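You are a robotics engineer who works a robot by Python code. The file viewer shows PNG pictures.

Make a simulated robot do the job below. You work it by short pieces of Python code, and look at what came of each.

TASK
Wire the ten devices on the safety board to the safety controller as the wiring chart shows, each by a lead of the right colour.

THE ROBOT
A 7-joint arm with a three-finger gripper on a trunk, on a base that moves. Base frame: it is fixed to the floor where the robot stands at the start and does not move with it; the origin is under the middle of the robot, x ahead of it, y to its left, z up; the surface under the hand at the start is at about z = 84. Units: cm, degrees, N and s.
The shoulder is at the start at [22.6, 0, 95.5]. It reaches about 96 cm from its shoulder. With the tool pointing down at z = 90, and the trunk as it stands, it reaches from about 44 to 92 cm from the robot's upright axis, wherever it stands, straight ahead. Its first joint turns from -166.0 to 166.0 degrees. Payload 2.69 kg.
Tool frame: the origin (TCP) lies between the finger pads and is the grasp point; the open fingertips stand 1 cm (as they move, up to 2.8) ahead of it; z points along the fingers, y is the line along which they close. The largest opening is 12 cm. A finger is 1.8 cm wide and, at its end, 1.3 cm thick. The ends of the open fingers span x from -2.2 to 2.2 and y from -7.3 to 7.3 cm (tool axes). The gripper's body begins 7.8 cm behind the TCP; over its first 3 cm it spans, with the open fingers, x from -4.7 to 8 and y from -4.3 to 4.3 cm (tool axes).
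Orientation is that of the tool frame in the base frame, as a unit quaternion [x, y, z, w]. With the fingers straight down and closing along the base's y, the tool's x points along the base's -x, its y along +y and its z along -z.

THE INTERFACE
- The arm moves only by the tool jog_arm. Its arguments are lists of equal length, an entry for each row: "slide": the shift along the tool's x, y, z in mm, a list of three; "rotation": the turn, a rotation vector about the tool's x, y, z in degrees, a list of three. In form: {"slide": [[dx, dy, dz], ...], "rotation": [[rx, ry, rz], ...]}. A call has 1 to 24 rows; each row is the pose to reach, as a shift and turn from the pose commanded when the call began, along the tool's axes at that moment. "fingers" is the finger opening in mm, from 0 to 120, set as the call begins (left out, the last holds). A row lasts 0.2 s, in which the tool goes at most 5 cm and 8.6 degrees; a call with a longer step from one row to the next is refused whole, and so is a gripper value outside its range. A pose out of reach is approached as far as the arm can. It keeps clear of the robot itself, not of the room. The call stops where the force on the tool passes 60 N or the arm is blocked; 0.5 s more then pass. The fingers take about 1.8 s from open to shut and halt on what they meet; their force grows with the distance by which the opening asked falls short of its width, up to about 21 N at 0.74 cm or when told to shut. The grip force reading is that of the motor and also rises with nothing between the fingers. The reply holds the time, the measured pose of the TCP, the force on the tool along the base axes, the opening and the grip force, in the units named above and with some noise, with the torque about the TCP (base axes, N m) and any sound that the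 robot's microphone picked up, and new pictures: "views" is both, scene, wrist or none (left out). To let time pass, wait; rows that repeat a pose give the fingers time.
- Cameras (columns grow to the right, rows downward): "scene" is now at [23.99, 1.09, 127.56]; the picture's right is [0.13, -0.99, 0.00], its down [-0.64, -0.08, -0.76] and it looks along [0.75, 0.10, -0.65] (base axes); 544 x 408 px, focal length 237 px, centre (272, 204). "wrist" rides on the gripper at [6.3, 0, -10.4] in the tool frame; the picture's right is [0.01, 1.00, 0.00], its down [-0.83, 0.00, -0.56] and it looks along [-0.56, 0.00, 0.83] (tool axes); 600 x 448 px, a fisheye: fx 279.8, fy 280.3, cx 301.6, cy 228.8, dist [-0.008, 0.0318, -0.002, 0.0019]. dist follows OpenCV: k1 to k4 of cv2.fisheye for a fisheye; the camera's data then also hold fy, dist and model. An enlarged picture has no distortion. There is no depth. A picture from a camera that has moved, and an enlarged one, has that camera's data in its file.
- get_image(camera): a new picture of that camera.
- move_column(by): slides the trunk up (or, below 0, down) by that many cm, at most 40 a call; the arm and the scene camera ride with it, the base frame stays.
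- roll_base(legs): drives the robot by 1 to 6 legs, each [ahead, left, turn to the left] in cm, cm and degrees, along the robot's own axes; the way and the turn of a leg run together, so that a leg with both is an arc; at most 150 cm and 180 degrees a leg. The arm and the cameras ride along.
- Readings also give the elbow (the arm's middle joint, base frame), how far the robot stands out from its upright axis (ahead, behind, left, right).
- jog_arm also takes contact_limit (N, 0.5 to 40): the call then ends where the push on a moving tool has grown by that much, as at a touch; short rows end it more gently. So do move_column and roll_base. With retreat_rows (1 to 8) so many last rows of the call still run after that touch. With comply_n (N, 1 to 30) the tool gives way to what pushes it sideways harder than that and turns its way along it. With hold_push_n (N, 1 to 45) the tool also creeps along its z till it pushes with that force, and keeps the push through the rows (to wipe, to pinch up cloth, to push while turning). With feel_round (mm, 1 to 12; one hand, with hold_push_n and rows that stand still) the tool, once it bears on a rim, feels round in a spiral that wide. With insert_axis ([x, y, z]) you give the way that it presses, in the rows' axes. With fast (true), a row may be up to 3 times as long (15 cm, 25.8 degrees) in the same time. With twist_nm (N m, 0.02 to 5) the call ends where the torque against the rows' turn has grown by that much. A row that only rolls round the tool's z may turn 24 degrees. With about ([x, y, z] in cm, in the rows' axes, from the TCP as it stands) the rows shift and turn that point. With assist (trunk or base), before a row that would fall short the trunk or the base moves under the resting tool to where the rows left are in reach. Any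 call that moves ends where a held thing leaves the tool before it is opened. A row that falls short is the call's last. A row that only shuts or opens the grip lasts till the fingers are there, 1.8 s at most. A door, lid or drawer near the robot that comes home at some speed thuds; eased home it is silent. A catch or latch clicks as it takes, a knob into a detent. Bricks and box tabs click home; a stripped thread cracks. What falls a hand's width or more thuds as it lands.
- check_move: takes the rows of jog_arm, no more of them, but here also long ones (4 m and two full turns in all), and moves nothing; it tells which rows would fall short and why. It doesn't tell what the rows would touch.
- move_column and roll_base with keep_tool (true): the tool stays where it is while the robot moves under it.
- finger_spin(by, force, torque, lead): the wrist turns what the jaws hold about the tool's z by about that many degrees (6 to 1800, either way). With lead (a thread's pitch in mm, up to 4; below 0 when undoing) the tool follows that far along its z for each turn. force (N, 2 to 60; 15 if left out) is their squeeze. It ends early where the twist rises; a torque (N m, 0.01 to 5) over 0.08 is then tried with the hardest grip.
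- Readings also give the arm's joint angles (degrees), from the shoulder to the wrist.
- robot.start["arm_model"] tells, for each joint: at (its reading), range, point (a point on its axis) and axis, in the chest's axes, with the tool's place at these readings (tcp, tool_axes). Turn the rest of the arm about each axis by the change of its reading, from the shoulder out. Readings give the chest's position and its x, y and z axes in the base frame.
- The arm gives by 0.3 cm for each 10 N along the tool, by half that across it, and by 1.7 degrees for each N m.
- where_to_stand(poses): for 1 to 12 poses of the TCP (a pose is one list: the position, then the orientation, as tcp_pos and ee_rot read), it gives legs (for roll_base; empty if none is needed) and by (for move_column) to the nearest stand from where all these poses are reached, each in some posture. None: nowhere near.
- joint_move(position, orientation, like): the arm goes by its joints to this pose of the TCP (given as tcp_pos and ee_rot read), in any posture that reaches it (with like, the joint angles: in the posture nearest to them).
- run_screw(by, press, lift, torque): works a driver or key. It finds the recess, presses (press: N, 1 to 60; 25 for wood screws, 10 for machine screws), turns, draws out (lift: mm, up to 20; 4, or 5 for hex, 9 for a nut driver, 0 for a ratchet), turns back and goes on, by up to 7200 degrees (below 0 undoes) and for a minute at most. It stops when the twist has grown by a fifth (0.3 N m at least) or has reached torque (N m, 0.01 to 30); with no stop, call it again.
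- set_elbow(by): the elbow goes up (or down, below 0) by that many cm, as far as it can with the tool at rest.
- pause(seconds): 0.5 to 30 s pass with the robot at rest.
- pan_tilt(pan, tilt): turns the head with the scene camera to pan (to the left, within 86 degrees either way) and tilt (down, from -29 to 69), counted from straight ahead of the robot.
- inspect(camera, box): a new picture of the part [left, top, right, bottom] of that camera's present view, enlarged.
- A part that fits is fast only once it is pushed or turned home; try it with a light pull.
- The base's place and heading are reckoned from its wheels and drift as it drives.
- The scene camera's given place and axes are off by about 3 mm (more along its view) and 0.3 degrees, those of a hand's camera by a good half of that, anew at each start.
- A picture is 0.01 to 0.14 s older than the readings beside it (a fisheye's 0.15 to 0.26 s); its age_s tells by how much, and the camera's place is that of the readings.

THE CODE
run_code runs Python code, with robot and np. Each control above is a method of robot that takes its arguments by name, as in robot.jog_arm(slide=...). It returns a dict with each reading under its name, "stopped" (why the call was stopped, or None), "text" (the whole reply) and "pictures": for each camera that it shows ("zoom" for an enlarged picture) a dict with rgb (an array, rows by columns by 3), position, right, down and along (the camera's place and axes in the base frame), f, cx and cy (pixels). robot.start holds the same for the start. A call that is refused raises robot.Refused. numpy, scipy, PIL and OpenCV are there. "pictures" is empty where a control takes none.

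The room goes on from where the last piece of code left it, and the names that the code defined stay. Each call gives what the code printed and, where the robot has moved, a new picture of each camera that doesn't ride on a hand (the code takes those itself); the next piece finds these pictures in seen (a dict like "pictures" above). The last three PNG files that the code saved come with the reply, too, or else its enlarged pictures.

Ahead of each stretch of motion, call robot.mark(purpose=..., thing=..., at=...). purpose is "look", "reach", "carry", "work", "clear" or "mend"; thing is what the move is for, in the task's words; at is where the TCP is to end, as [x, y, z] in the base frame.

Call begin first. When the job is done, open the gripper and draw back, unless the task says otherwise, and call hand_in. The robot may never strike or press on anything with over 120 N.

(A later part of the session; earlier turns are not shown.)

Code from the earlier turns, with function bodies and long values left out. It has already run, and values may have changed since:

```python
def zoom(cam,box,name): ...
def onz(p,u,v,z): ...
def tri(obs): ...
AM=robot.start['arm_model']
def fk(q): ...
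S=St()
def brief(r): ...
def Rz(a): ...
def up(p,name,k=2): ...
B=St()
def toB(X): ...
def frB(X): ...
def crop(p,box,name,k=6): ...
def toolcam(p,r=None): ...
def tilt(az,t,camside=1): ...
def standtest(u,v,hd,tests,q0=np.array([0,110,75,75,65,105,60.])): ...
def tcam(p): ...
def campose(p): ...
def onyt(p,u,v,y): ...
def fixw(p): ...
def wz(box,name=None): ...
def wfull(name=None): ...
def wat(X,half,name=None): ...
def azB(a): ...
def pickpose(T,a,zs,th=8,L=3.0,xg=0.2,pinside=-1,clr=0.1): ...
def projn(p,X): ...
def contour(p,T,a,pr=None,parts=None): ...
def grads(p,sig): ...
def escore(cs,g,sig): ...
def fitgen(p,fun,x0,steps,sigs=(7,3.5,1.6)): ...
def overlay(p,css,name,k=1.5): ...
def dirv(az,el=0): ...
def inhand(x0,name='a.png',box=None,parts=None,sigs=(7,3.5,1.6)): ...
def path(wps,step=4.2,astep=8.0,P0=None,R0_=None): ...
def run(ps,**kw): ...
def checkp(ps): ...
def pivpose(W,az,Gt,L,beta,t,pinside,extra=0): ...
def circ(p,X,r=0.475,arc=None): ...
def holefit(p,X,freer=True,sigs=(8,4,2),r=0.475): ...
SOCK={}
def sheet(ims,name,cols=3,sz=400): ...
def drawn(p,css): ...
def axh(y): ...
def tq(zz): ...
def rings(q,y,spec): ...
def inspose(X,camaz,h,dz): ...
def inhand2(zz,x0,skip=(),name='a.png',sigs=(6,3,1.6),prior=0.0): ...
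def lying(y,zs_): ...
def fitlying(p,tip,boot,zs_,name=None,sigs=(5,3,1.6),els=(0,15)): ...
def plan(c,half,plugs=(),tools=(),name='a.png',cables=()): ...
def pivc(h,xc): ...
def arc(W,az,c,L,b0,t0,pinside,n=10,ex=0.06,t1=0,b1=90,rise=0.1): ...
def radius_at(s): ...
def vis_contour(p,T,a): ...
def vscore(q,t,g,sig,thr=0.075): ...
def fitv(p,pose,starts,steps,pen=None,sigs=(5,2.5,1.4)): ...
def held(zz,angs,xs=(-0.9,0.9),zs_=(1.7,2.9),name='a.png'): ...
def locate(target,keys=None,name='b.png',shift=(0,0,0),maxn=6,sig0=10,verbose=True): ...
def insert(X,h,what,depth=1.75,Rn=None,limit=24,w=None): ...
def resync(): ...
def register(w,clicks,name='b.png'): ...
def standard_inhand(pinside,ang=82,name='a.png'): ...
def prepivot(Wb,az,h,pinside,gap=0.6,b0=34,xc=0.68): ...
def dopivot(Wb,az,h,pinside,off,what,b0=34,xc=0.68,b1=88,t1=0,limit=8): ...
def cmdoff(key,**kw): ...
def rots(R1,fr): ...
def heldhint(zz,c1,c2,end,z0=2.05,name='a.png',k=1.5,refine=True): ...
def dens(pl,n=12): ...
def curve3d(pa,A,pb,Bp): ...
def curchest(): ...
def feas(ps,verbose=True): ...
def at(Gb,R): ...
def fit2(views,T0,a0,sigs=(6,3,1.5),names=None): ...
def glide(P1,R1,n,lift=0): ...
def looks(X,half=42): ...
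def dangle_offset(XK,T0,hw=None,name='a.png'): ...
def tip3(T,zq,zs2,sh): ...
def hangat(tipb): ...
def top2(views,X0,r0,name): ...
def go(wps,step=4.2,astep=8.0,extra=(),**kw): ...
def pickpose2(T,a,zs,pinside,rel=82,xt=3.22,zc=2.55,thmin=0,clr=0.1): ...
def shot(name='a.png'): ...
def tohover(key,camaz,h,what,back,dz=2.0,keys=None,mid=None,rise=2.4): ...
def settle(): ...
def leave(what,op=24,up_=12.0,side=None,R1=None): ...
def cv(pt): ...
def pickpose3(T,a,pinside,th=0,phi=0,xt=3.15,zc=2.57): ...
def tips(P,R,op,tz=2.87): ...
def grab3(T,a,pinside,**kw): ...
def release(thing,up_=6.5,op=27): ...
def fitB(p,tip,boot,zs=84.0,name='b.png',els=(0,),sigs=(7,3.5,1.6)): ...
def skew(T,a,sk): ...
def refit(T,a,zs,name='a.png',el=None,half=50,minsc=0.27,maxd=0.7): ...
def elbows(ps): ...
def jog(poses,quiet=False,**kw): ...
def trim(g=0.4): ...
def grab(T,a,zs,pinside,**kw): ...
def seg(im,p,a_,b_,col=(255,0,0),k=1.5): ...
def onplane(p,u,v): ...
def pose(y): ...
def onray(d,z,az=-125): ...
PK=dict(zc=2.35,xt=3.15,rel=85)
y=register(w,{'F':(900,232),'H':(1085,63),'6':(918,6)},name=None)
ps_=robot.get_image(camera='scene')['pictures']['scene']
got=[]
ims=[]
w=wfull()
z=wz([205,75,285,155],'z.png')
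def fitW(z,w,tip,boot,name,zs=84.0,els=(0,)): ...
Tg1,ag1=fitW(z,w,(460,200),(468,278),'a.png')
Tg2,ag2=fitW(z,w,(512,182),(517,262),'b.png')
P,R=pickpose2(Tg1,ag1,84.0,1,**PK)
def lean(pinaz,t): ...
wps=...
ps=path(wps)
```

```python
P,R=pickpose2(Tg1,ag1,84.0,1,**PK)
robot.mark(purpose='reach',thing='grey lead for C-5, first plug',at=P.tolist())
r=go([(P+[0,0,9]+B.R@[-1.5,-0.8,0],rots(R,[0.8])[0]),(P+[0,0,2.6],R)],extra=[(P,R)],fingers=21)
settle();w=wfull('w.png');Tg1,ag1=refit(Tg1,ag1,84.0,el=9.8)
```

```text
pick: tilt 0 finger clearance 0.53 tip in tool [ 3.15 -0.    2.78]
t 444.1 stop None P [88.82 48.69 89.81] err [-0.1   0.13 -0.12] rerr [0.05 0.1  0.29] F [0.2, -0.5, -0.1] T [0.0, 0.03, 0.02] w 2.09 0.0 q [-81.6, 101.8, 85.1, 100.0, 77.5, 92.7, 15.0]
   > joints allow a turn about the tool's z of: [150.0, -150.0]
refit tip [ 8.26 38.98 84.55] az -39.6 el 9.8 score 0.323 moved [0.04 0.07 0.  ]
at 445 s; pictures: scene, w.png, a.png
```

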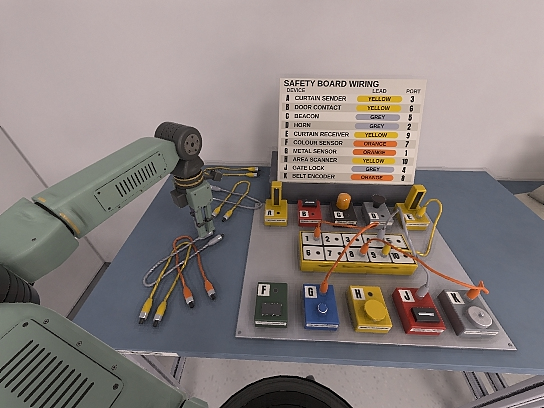

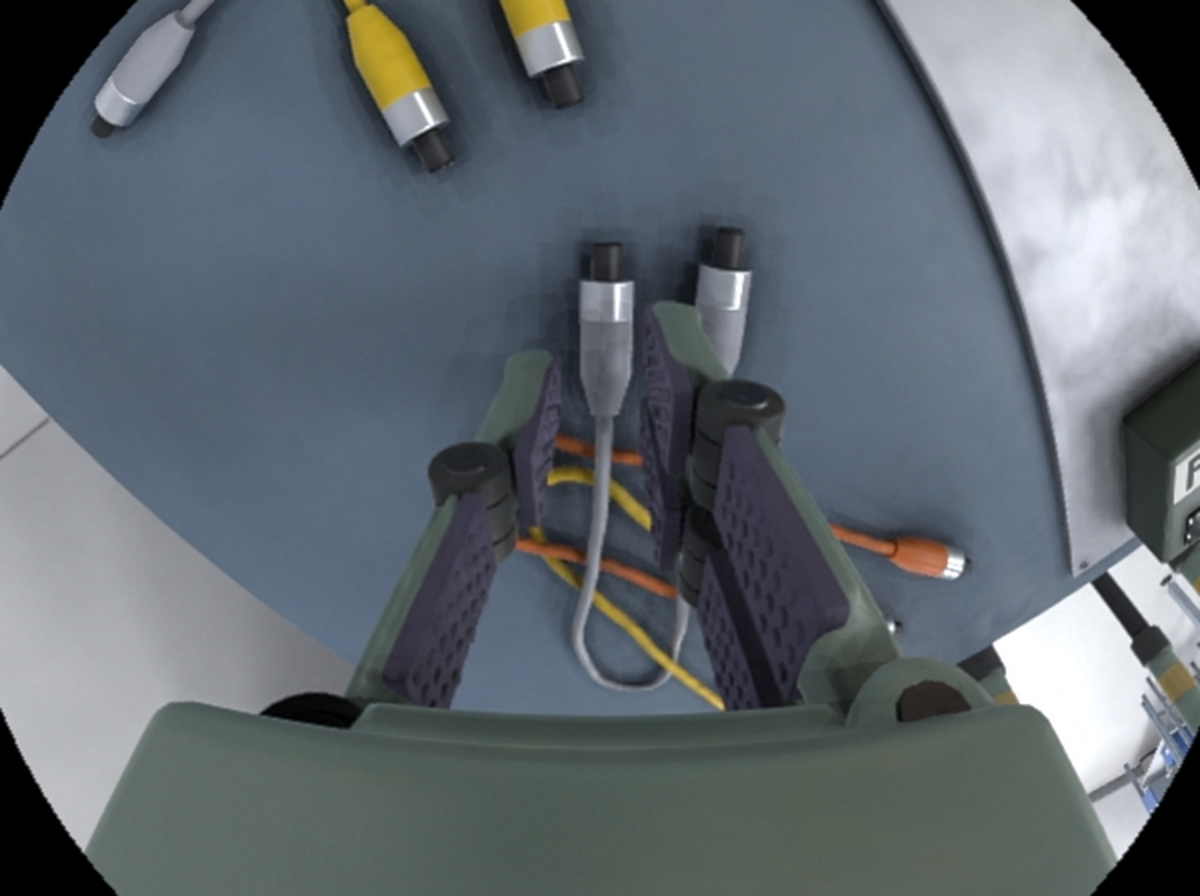

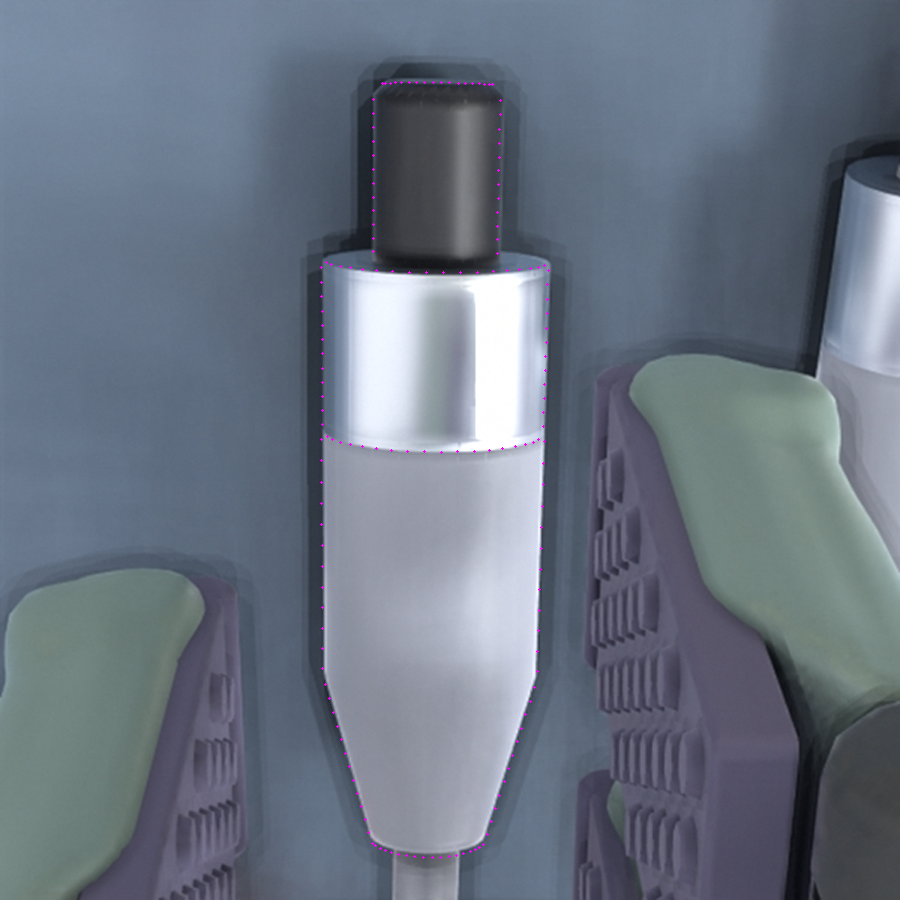

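```python
h=grab(Tg1,ag1,84.0,1,**PK)
settle();h,zz=standard_inhand(1,ang=80,name='a.png')
r=jog([(S.P,S.R)],fingers=6,quiet=True)
wps=[(S.P+[0,0,3.5]+B.R@[-0.6,0.5,0],lean(321,4)),(frB([0,45.5,99]),lean(325,22)),(frB([-11,53,111]),lean(350,40)),(frB([-18,57,122]),lean(380,58))]
robot.mark(purpose='carry',thing='grey lead for C-5: draw it out of the pile',at=wps[-1][0].tolist())
r=go(wps,step=3.6)
settle();w=wfull('w.png');sz=zoom('scene',[60,190,270,348],'s.png')
```

```text
pick: tilt 0 finger clearance 0.53 tip in tool [ 3.15 -0.    2.78]
grip 1.5 6.2 z err -0.02846855688548544
held: tip [ 3.07 -0.03  2.83] angle [80.73 -0.61] G3 [0.11 0.   2.35] score 0.879
t 452.5 stop stopped in row 13: the arm was blocked (arm near the robot's body); the commanded pose is now the measured one P [ 72.44  65.25 114.01] err [0. 0. 0.] rerr [0. 0. 0.] F [0.6, -0.4, -0.5] T [0.01, -0.04, 0.03] w 1.5 19.2 q [-117.8, 84.6, 36.4, 111.8, 74.2, 96.0, -2.4]
   > joints allow a turn about the tool's z of: [170.0, 0.0]
   > stops so far: 1
   > stopped in row 13: the arm was blocked (arm near the robot's body); the commanded pose is now the measured one
at 453 s; pictures: scene, a.png, w.png, s.png
```

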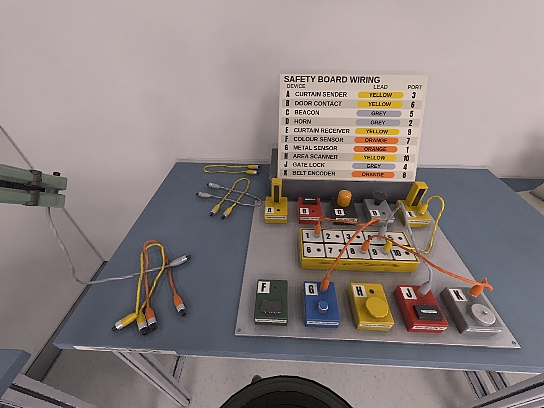

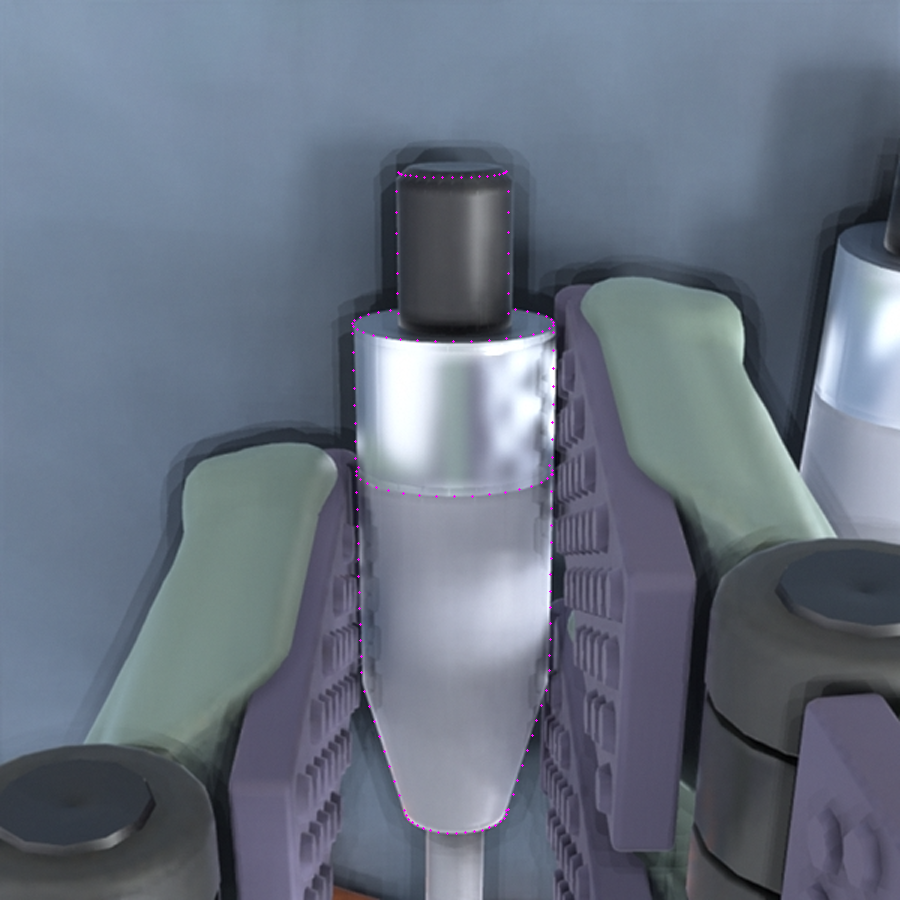

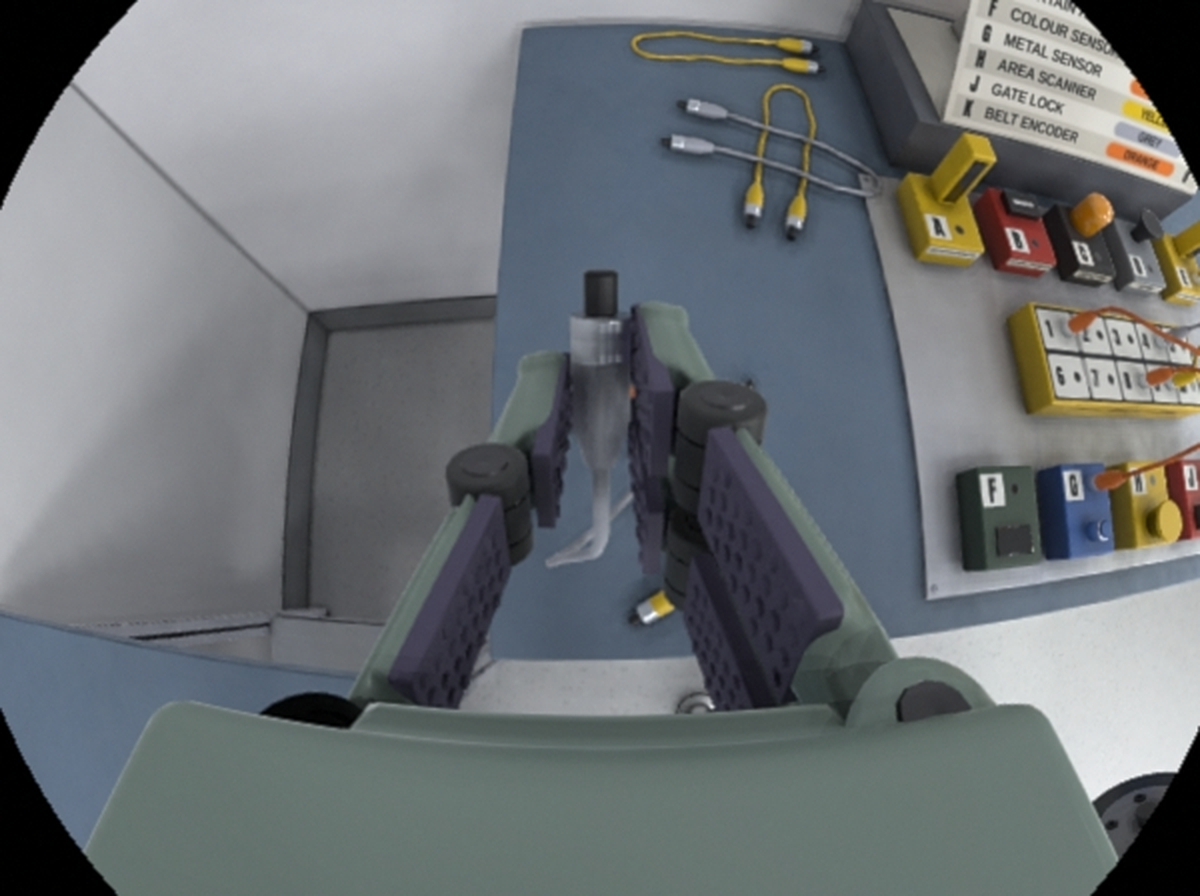

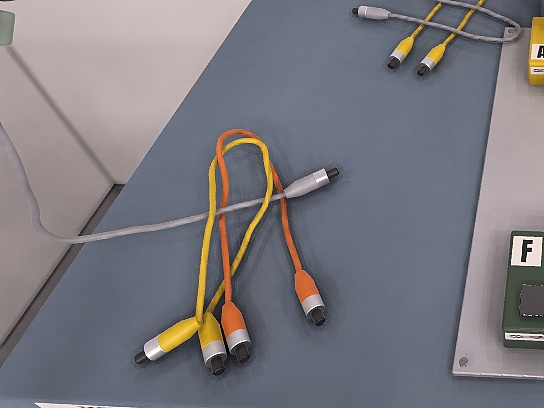

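```python
print(S.log[-1]);print(toB(np.array(S.last['elbow'])),toB(S.P))
c,Rc_=curchest();print([toB(c+Rc_@p).round(1).tolist() for p in fk(np.array(S.last['joint angles']))[2]])
print([(j['range']) for j in AM['joints']] if 'joints' in AM else AM.keys())
```

```text
time: 452.5
tcp_pos: [72.44, 65.25, 114.01]
ee_rot: [0.918, -0.096, 0.384, 0.034]
wrist_force: [0.6, -0.4, -0.5]
ft_torque: [0.01, -0.04, 0.03]
grip_width: 1.5
finger_force: 19.2
joint angles: [-117.8, 84.6, 36.4, 111.8, 74.2, 96.0, -2.4]
elbow: [33.91, 71.31, 101.79]
joints allow a turn about the tool's z of: [170.0, 0.0]
trunk travel left (down, up): [-59.2, 2.1]
robot x, y, heading: [18.0, 41.18, -15.3]
stands out: [49.5, 30.6, 42.0, 30.6]
chest position: [30.26, 38.26, 102.22]
chest axes: [[0.9637, -0.267, 0.001], [0.267, 0.9637, 0.0005], [-0.0011, -0.0002, 1.0]]
head pan, tilt: [7.4, 40.6]
stops so far: 1
stopped in row 13: the arm was blocked (arm near the robot's body); the commanded pose is now the measured one
[-51.98  53.42 101.54] [-13.43  54.36 114.01]
[[-40.0, 19.4, 112.2], [-40.0, 19.4, 102.2], [-44.2, 29.3, 101.2], [-52.1, 53.5, 101.8], [-45.5, 56.2, 111.5], [-30.2, 54.6, 130.5], [-25.2, 54.6, 125.6]]
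dict_keys(['at', 'range', 'point', 'axis', 'slides', 'tcp', 'tool_axes'])
at 453 s; pictures: none, as the robot has not moved
```

```python
resync();print(azB(S.R[:,0]),np.degrees(np.arccos(-S.R[2,2])))
for tgt,pa,t in(([-7,58,128],358,50),([-5,60,127],355,45),([-9,60,128],358,50)):
    wps=[(frB(tgt),lean(pa,t))];ps=path(wps,step=3.6);print(tgt,checkp(ps),elbows(ps));feas(ps[-1:])
```

```text
-2.135978223445354 45.23829149784463
[-7, 58, 128] every row is in reach [-51.23  53.78 102.89]
[ -7.  58. 128.] [-105.  103.   34.   83.   73.   96.    4.] 0.0
[-5, 60, 127] every row is in reach [-51.    53.85 103.04]
[ -5.  60. 127.] [-101.  105.   37.   74.   74.  100.   10.] 0.0
[-9, 60, 128] every row is in reach [-51.34  53.74 102.83]
[ -9.  60. 128.] [-107.  102.   33.   81.   73.   98.    7.] 0.0
at 454 s; pictures: scene
```

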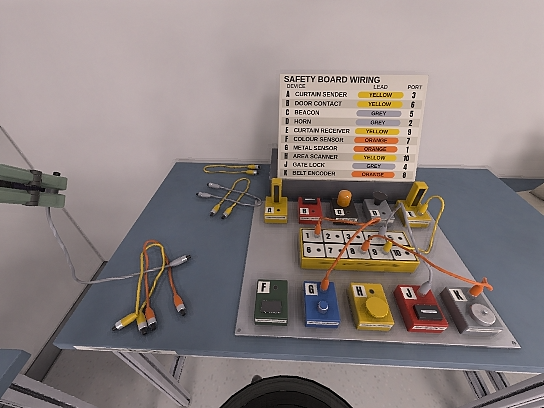

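```python
wps=[(frB([-10,58.5,120.5]),lean(358,47)),(frB([-7,59.5,127]),lean(358,50))]
robot.mark(purpose='carry',thing='grey lead for C-5: draw it out of the pile',at=wps[-1][0].tolist())
r=go(wps,step=2.6)
settle();w=wfull('w.png');sz=zoom('scene',[40,190,270,362],'s.png')
```

```text
t 456.0 stop None P [ 79.54  69.3  127.07] err [-0.14  0.15  0.07] rerr [-0.21  0.19  0.08] F [0.5, 0.3, -1.2] T [-0.01, -0.01, 0.02] w 1.5 18.1 q [-105.4, 101.5, 34.7, 81.3, 73.8, 96.2, 5.9]
   > joints allow a turn about the tool's z of: [160.0, -140.0]
   > stops so far: 1
at 457 s; pictures: scene, w.png, s.png
```

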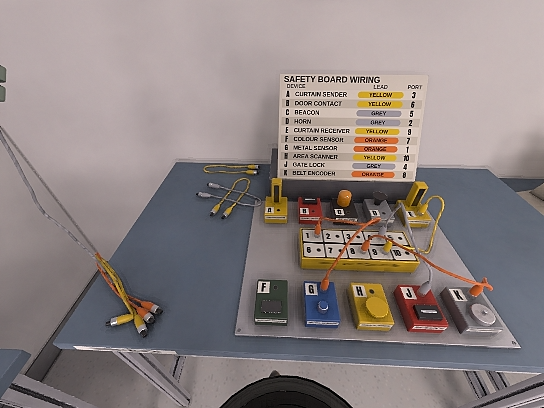

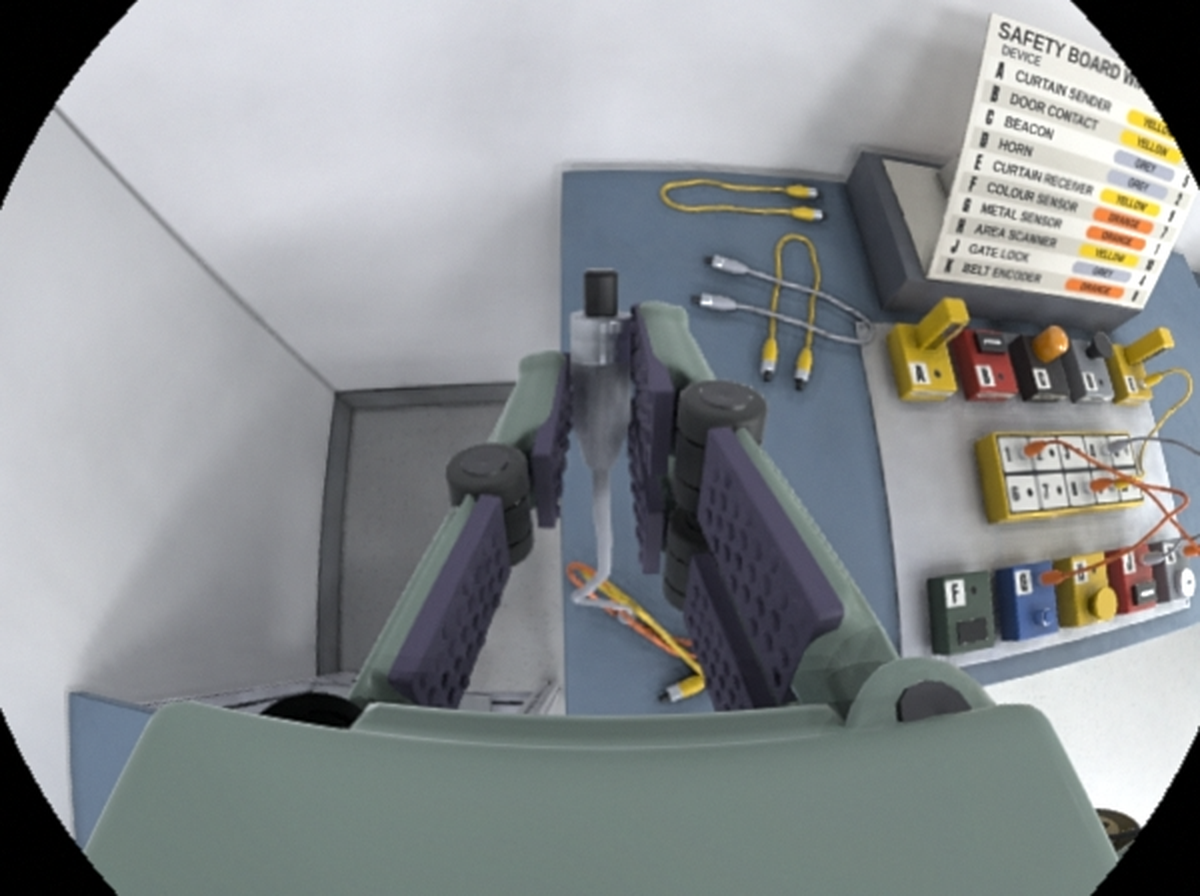

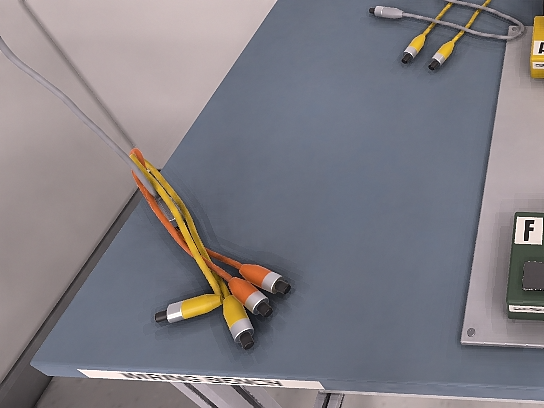

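```python
sz=zoom('scene',[82,245,162,305+0],'s.png');z=wz([272,268,352,348],'a.png');sz3=zoom('scene',[88,248,128,288],'b.png')
```

```text
at 457 s; pictures: s.png, a.png, b.png
```

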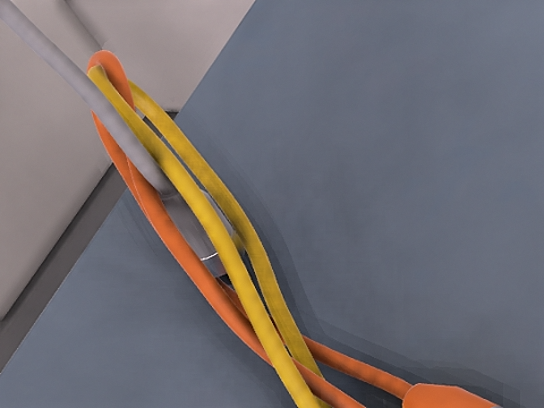

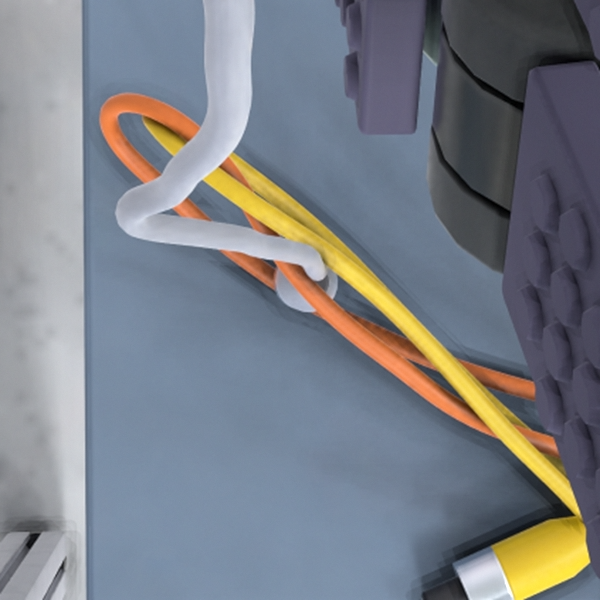

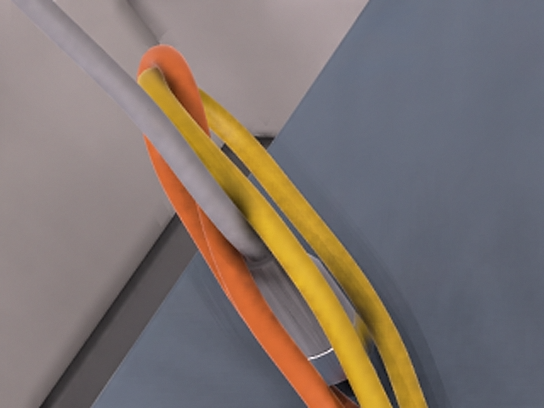

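```python
Xb,e=tri([(sz,162,188),(z,315,270)]);print('boot',toB(Xb),e)
Xu,e=tri([(sz,103,52),(z,115,105)]);print('orange U',toB(Xu),e)
wps=[(frB([-1,48,126.5]),lean(355,50)),(frB([4,43,123]),lean(352,48)),(frB([7,46,116]),lean(352,42))]
robot.mark(purpose='mend',thing='tangled leads: lay them back on the table',at=wps[-1][0].tolist())
r=go(wps,step=2.8)
settle();w=wfull('w.png');sz=zoom('scene',[100,220,260,340],'s.png')
```

```text
boot [-10.71  57.25  89.71] [0.04, 0.04]
orange U [-6.28 61.94 90.3 ] [0.3, 0.3]
t 460.0 stop None P [ 90.99  53.27 116.14] err [-0.04 -0.08  0.14] rerr [-0.13  0.12 -0.2 ] F [0.1, -0.4, -0.2] T [-0.02, -0.01, -0.01] w 1.5 18.5 q [-93.2, 100.4, 50.1, 97.0, 78.5, 85.7, -8.7]
   > joints allow a turn about the tool's z of: [180.0, -160.0]
   > stops so far: 1
at 461 s; pictures: scene, w.png, s.png
```

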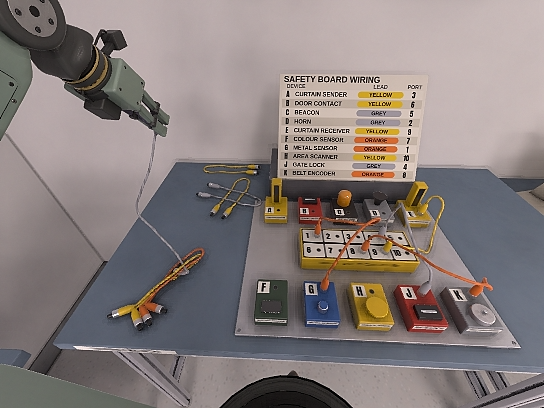

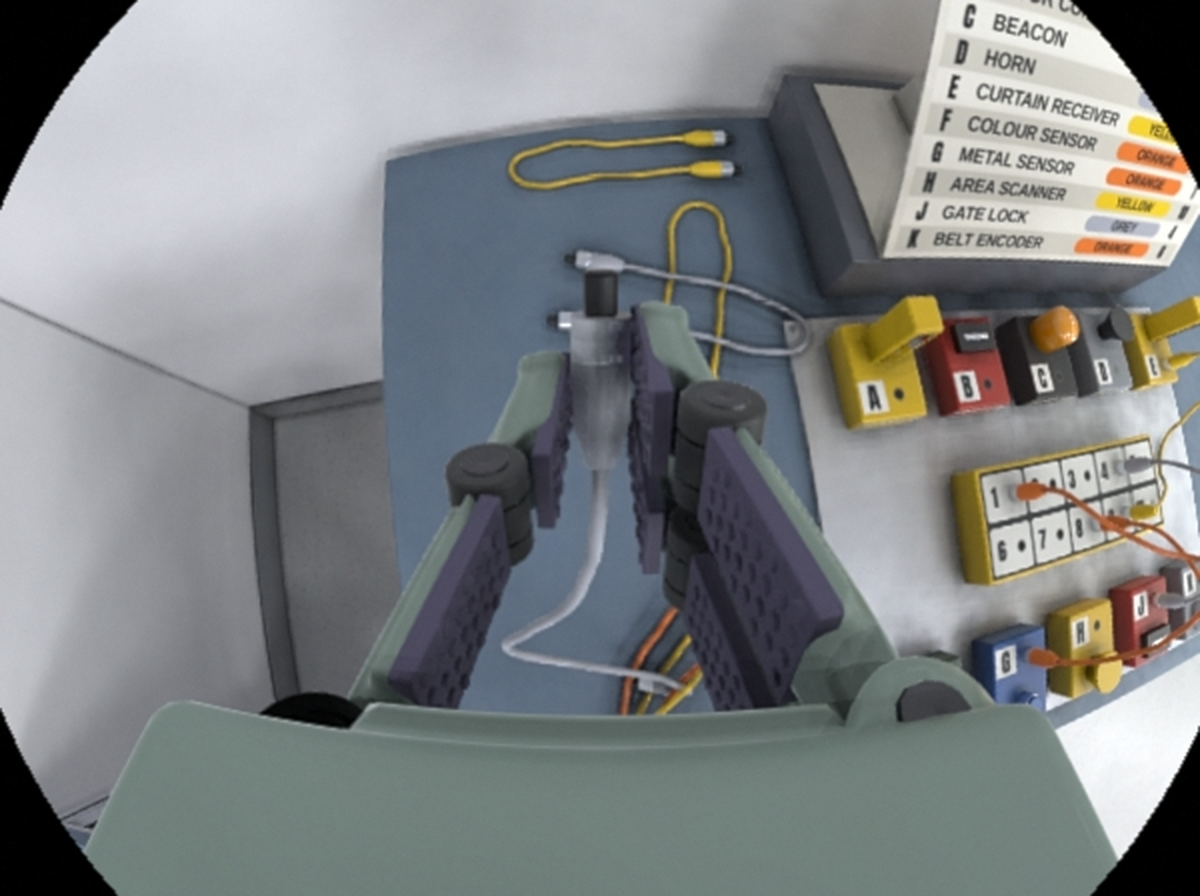

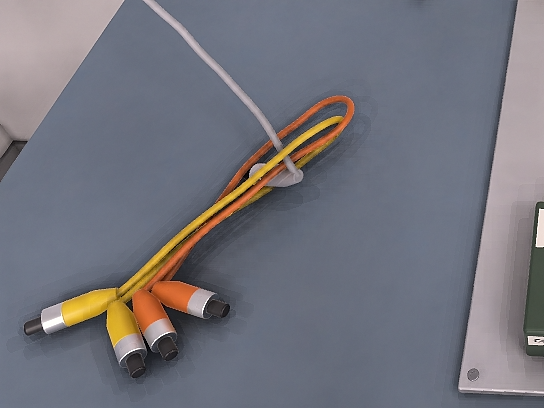

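```python
import inspect as _i, types
fs=[k for k,v in globals().items() if isinstance(v,types.FunctionType)]
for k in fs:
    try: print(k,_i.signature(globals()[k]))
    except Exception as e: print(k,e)
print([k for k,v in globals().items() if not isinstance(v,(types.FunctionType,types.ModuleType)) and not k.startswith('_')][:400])
r=robot.get_image(camera='scene')
from PIL import Image
Image.fromarray(r['pictures']['scene']['rgb']).resize((1088,816),Image.LANCZOS).save('s.png')
r2=robot.get_image(camera='wrist')
Image.fromarray(r2['pictures']['wrist']['rgb']).resize((1200,896),Image.LANCZOS).save('w.png')
print(r2['text'])
```

```text
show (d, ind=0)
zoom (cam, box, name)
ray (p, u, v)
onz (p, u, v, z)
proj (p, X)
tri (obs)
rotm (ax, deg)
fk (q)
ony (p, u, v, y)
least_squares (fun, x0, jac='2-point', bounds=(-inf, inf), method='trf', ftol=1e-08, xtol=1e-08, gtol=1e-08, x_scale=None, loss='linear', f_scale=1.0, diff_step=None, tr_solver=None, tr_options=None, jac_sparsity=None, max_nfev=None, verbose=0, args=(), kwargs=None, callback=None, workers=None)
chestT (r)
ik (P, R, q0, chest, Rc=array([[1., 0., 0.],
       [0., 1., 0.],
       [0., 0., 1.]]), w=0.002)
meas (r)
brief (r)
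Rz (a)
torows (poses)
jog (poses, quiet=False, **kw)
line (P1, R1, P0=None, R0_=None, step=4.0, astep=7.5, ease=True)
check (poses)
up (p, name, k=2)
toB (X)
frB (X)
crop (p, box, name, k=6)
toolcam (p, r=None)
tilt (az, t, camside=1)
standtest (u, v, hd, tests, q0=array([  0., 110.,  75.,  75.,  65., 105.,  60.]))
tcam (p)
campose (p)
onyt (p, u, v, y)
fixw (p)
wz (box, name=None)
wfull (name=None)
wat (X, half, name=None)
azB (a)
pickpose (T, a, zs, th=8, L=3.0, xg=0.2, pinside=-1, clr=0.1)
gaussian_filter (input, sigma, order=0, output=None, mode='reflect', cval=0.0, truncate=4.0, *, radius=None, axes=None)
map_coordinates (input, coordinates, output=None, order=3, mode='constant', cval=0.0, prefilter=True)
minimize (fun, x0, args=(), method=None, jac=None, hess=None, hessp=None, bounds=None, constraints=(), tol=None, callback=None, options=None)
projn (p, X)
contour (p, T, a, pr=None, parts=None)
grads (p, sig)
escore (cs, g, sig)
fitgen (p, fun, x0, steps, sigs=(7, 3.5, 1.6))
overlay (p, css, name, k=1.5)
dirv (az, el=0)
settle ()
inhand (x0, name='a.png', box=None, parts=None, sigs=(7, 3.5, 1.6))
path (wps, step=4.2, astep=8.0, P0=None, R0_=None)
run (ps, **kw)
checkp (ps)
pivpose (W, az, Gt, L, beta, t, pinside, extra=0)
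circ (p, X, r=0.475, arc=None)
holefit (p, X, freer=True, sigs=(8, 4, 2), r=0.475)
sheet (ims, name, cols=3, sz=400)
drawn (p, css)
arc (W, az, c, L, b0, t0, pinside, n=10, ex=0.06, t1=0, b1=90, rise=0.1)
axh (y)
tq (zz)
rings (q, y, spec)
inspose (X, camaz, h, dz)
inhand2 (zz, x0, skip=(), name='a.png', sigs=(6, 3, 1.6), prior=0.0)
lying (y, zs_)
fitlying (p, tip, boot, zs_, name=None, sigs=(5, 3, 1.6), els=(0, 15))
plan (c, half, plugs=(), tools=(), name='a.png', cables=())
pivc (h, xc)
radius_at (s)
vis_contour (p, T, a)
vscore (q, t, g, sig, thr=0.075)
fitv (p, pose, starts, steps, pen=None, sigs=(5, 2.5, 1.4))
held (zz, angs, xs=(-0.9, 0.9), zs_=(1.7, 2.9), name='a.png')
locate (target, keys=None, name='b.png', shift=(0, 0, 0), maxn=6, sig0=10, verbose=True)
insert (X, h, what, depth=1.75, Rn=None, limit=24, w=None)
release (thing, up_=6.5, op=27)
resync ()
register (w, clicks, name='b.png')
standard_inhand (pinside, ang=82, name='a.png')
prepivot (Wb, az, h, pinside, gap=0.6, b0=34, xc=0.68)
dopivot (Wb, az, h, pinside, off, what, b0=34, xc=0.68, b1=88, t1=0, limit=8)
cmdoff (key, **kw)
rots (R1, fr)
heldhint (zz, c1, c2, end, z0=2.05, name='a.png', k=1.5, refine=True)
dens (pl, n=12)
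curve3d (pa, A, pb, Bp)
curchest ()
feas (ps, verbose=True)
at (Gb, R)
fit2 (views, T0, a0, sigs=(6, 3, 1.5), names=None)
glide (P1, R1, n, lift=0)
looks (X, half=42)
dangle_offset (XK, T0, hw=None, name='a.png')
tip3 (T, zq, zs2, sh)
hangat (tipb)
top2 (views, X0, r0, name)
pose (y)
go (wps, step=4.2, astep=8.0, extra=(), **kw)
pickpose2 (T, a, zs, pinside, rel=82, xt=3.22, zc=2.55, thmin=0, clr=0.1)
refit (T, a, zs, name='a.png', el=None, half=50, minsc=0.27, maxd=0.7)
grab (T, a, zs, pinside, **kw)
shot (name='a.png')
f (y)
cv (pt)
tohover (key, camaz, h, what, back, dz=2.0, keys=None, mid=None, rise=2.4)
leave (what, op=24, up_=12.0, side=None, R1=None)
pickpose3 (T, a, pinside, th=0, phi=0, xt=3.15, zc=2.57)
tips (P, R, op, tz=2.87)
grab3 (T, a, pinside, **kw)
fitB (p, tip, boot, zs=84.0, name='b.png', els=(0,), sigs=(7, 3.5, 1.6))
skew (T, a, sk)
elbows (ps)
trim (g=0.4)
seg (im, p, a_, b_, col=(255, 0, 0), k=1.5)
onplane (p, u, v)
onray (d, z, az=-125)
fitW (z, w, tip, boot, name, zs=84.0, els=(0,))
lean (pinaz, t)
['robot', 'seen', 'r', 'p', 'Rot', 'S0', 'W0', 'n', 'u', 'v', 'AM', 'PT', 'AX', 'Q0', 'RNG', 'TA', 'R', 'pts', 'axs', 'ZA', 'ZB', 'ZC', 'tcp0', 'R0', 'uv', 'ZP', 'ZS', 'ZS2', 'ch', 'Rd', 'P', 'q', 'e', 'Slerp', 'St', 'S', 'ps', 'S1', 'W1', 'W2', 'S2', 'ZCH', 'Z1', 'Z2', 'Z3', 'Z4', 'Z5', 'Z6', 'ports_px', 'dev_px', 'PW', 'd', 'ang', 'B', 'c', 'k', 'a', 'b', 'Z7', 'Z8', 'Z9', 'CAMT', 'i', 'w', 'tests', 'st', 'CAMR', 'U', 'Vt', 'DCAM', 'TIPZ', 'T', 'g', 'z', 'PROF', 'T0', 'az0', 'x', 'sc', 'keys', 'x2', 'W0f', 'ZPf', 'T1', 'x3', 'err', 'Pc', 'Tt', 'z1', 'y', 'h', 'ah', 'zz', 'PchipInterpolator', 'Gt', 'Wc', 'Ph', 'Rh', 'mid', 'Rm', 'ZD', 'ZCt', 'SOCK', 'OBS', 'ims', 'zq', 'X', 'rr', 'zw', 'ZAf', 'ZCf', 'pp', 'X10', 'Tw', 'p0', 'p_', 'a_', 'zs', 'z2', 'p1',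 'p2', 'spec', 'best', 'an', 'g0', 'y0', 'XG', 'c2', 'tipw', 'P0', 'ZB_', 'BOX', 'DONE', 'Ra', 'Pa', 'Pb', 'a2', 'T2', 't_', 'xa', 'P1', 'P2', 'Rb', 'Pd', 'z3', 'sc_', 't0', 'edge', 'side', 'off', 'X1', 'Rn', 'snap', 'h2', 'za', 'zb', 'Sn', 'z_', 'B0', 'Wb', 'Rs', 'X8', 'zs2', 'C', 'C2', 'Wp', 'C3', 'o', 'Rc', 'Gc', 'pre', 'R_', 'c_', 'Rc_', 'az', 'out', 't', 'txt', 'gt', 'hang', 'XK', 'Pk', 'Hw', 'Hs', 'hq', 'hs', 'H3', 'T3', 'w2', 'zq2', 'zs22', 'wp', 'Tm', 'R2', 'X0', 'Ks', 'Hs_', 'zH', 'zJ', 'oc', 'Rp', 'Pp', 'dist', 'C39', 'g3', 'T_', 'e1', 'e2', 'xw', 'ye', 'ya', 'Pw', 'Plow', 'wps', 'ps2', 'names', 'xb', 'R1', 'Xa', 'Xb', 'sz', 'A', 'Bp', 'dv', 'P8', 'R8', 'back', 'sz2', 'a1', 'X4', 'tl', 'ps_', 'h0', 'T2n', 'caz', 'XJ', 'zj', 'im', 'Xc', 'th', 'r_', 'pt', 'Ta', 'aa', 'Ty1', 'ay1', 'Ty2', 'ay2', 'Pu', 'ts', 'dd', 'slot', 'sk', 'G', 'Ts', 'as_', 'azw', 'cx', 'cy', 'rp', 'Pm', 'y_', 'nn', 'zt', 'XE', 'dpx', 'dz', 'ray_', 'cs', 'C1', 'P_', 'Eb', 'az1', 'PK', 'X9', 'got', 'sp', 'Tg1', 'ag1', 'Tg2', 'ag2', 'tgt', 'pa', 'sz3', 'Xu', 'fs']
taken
at 461 s; pictures: s.png, w.png
```

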